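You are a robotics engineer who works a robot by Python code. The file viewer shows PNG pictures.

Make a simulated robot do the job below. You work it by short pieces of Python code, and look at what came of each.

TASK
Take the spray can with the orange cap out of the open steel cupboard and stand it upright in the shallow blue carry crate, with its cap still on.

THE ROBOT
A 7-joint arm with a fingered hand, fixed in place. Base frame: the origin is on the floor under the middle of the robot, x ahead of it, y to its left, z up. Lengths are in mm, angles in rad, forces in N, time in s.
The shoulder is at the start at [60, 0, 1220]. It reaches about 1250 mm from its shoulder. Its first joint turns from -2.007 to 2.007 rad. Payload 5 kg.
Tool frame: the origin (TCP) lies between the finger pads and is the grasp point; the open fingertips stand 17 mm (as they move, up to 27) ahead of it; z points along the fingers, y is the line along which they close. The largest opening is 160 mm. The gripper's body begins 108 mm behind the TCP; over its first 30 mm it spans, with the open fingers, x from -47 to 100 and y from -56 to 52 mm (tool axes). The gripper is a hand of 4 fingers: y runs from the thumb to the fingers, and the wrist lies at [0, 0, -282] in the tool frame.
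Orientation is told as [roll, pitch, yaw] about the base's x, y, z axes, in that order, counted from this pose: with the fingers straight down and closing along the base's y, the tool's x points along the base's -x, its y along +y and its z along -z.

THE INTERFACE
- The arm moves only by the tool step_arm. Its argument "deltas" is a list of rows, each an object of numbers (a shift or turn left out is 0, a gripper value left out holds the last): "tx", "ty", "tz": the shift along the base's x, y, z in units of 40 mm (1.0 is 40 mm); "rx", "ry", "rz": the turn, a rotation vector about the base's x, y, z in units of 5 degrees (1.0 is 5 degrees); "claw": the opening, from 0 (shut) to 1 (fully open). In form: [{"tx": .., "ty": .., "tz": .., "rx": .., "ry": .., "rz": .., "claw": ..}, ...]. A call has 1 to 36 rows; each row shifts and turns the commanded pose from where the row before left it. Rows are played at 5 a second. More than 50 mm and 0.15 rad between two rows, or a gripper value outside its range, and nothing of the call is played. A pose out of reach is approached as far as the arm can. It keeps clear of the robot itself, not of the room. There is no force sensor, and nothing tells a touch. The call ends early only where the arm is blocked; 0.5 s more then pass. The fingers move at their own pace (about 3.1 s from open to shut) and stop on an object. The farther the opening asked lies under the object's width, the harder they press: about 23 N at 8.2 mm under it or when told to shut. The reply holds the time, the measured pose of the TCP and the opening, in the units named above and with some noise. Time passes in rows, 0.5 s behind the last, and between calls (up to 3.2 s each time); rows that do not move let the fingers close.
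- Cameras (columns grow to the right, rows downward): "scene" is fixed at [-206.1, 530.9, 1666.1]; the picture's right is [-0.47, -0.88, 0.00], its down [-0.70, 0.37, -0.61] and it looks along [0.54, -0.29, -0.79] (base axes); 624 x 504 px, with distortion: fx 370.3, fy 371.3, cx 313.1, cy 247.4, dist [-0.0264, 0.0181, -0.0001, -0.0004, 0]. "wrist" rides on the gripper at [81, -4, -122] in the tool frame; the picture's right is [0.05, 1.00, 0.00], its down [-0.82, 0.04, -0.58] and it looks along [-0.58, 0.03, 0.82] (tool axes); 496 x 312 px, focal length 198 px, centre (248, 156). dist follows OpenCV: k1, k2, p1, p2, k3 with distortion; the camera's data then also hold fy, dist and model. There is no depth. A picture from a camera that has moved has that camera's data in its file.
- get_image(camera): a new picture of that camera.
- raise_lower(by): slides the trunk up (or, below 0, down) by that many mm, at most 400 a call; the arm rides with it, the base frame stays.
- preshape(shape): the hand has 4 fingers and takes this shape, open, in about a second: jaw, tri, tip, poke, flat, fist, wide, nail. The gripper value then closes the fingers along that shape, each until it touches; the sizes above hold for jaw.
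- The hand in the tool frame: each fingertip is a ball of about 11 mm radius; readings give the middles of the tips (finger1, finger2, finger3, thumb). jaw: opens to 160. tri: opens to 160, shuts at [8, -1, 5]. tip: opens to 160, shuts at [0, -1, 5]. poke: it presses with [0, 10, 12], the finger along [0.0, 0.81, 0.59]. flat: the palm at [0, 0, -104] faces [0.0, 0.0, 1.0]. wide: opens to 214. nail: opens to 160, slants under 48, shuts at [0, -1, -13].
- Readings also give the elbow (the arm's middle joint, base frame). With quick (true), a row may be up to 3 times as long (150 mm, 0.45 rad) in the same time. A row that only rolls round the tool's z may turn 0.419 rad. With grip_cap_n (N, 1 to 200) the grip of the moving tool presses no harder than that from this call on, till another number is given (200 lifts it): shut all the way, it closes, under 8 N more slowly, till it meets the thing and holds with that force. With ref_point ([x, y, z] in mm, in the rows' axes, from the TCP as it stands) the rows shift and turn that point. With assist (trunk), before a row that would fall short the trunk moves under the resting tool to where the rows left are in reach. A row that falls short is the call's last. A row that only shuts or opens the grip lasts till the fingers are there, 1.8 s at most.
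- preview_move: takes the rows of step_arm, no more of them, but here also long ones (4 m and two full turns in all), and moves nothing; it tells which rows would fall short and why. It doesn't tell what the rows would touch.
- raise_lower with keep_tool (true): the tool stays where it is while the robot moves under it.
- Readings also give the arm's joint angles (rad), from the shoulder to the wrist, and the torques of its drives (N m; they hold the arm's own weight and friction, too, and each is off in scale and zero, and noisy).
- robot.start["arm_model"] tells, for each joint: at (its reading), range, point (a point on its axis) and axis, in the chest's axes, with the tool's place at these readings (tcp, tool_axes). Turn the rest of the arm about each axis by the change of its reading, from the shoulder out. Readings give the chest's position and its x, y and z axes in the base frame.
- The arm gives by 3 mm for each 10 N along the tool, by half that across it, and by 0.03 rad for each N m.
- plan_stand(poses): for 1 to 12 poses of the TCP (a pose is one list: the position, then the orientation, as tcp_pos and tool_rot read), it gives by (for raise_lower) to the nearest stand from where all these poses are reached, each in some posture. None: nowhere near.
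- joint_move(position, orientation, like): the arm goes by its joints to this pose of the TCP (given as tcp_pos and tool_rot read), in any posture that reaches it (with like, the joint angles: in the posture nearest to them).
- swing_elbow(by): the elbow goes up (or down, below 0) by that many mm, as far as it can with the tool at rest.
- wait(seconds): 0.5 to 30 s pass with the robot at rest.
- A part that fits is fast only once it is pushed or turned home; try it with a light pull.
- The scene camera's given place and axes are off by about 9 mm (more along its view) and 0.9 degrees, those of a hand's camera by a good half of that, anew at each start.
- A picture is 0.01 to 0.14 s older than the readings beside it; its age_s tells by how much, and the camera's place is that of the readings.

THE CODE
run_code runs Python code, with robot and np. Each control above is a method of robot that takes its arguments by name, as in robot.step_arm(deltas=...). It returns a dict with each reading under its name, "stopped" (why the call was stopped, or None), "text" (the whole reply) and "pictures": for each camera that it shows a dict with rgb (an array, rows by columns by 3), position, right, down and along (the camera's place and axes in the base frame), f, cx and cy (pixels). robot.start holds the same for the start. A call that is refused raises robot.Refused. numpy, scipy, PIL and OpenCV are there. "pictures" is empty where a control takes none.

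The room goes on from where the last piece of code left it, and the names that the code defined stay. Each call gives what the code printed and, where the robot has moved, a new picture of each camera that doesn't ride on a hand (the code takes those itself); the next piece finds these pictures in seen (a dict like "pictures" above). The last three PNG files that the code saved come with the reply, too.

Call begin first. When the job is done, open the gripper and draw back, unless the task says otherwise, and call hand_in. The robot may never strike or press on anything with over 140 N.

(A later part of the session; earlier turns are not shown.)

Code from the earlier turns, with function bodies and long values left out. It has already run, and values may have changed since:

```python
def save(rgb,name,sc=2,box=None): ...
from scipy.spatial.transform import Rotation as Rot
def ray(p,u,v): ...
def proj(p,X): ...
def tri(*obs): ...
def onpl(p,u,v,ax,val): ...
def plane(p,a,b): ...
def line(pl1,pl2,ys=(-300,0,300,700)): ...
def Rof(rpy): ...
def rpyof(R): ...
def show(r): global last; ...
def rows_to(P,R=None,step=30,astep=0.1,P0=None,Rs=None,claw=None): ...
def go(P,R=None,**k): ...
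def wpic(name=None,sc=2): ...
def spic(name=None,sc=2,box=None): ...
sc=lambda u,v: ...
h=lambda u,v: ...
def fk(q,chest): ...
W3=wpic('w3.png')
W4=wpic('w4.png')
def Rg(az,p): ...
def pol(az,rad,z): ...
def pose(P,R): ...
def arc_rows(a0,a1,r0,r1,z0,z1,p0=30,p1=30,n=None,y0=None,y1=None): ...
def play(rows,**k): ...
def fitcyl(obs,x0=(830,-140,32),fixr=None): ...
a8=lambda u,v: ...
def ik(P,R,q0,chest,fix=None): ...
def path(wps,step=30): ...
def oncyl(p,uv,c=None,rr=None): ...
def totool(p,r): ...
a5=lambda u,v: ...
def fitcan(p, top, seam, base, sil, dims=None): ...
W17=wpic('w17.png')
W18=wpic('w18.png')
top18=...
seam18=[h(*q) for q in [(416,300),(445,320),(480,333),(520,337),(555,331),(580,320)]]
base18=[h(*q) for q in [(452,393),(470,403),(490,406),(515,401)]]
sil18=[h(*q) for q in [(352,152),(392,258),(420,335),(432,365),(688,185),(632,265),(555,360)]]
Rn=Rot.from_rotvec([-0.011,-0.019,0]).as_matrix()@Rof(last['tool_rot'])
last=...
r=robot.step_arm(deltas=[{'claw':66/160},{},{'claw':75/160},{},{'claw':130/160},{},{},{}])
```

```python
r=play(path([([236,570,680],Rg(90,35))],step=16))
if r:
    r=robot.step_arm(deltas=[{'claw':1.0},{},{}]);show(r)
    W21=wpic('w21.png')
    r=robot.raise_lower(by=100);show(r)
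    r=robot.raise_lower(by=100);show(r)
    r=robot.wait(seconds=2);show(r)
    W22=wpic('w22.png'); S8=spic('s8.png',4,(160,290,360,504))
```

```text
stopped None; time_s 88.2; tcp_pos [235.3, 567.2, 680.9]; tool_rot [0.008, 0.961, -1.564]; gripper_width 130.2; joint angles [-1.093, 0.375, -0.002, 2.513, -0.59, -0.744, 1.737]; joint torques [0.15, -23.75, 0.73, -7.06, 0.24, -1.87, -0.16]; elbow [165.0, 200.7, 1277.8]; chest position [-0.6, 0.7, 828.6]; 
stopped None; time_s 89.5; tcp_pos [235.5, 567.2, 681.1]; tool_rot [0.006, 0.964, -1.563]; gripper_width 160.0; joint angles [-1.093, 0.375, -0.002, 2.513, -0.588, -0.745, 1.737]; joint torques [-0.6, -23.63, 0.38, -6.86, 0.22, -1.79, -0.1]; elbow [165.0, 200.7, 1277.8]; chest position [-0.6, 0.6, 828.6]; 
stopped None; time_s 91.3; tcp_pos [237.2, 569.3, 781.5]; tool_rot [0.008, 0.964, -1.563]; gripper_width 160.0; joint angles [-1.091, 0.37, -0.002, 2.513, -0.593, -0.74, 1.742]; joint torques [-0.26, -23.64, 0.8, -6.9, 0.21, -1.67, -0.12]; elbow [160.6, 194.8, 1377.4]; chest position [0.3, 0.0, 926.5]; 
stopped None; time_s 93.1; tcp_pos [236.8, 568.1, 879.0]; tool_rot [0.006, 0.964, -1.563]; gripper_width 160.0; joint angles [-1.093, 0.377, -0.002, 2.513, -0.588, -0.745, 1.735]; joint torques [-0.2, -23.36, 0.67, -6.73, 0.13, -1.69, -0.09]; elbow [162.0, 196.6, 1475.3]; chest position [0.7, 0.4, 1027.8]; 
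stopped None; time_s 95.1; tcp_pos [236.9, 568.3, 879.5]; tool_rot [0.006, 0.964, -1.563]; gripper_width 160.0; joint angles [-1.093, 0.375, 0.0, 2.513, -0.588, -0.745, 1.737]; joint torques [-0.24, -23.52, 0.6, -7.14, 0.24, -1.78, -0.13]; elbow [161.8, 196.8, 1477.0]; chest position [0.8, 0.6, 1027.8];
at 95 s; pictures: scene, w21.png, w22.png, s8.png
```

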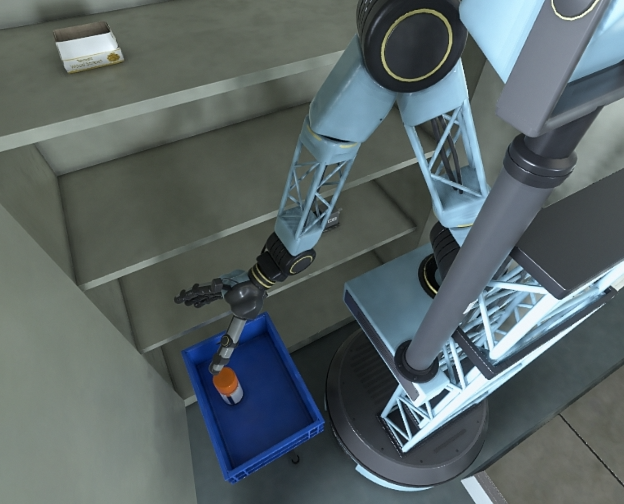

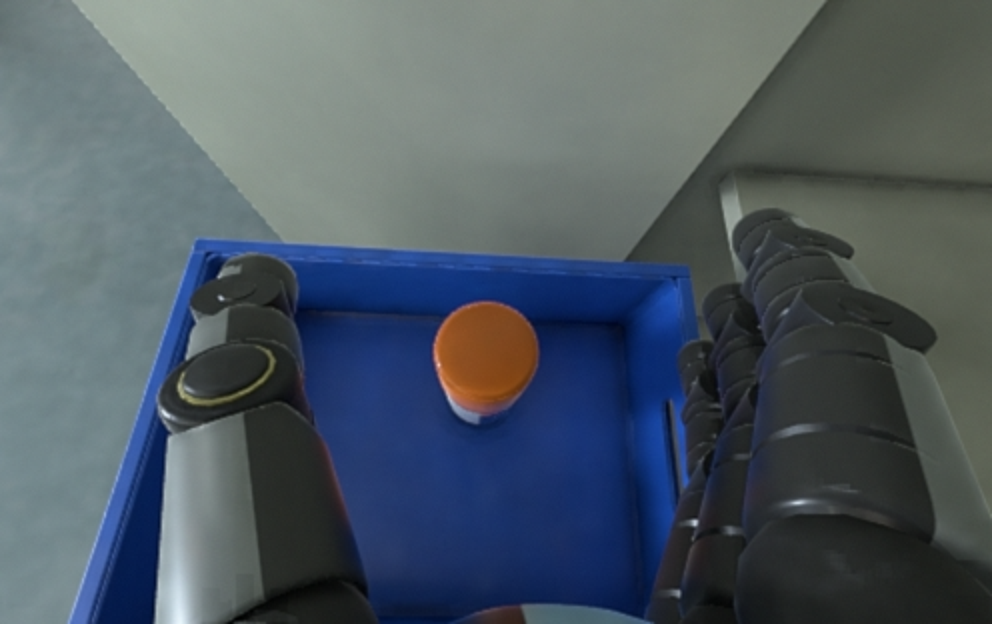

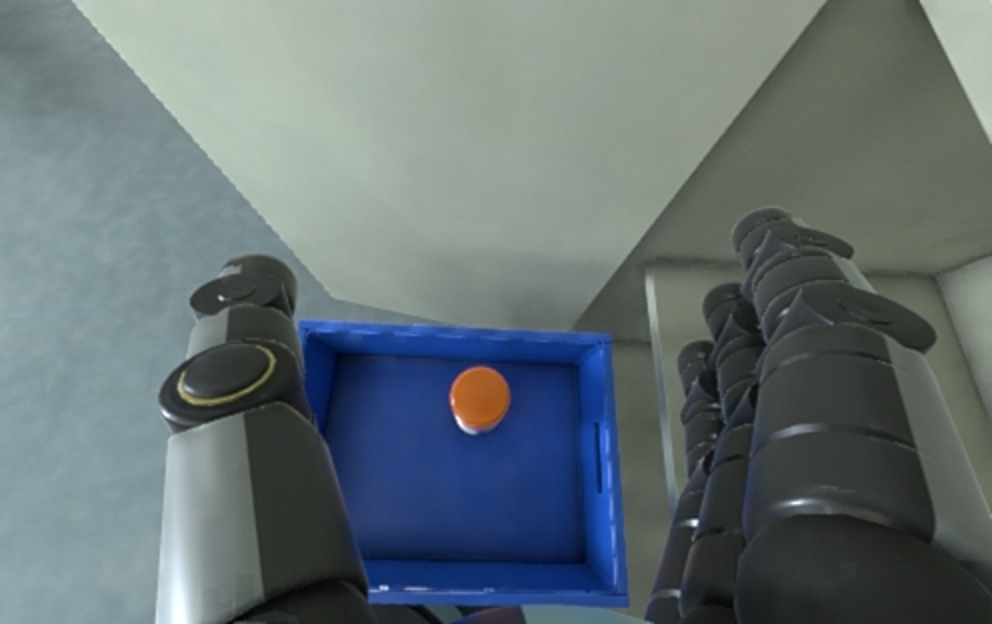

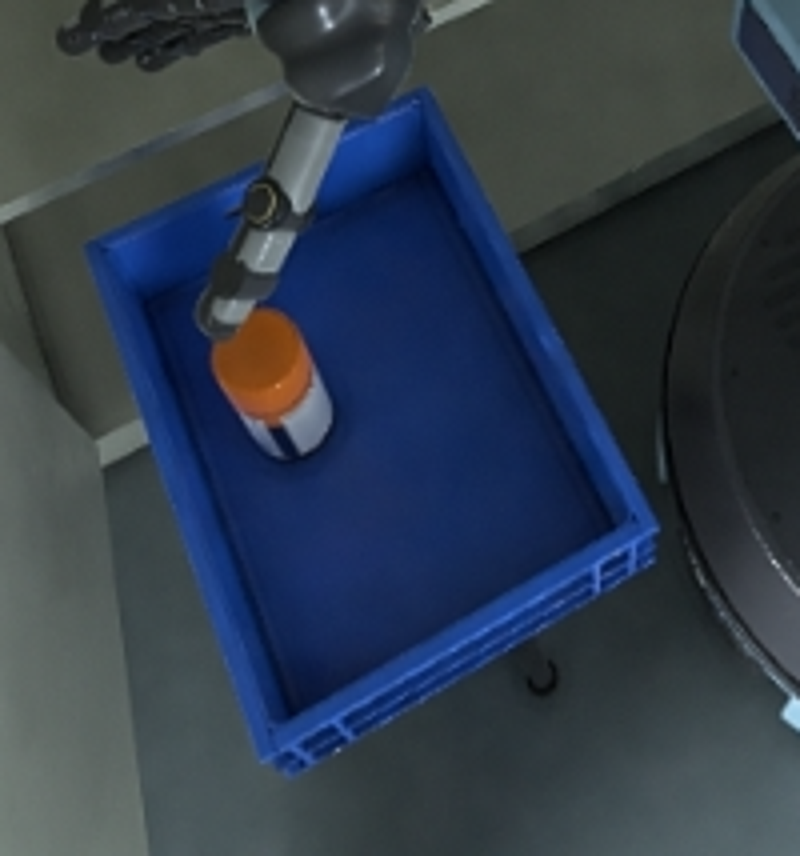

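Request:
hand_in()

```text
Handed in.
```

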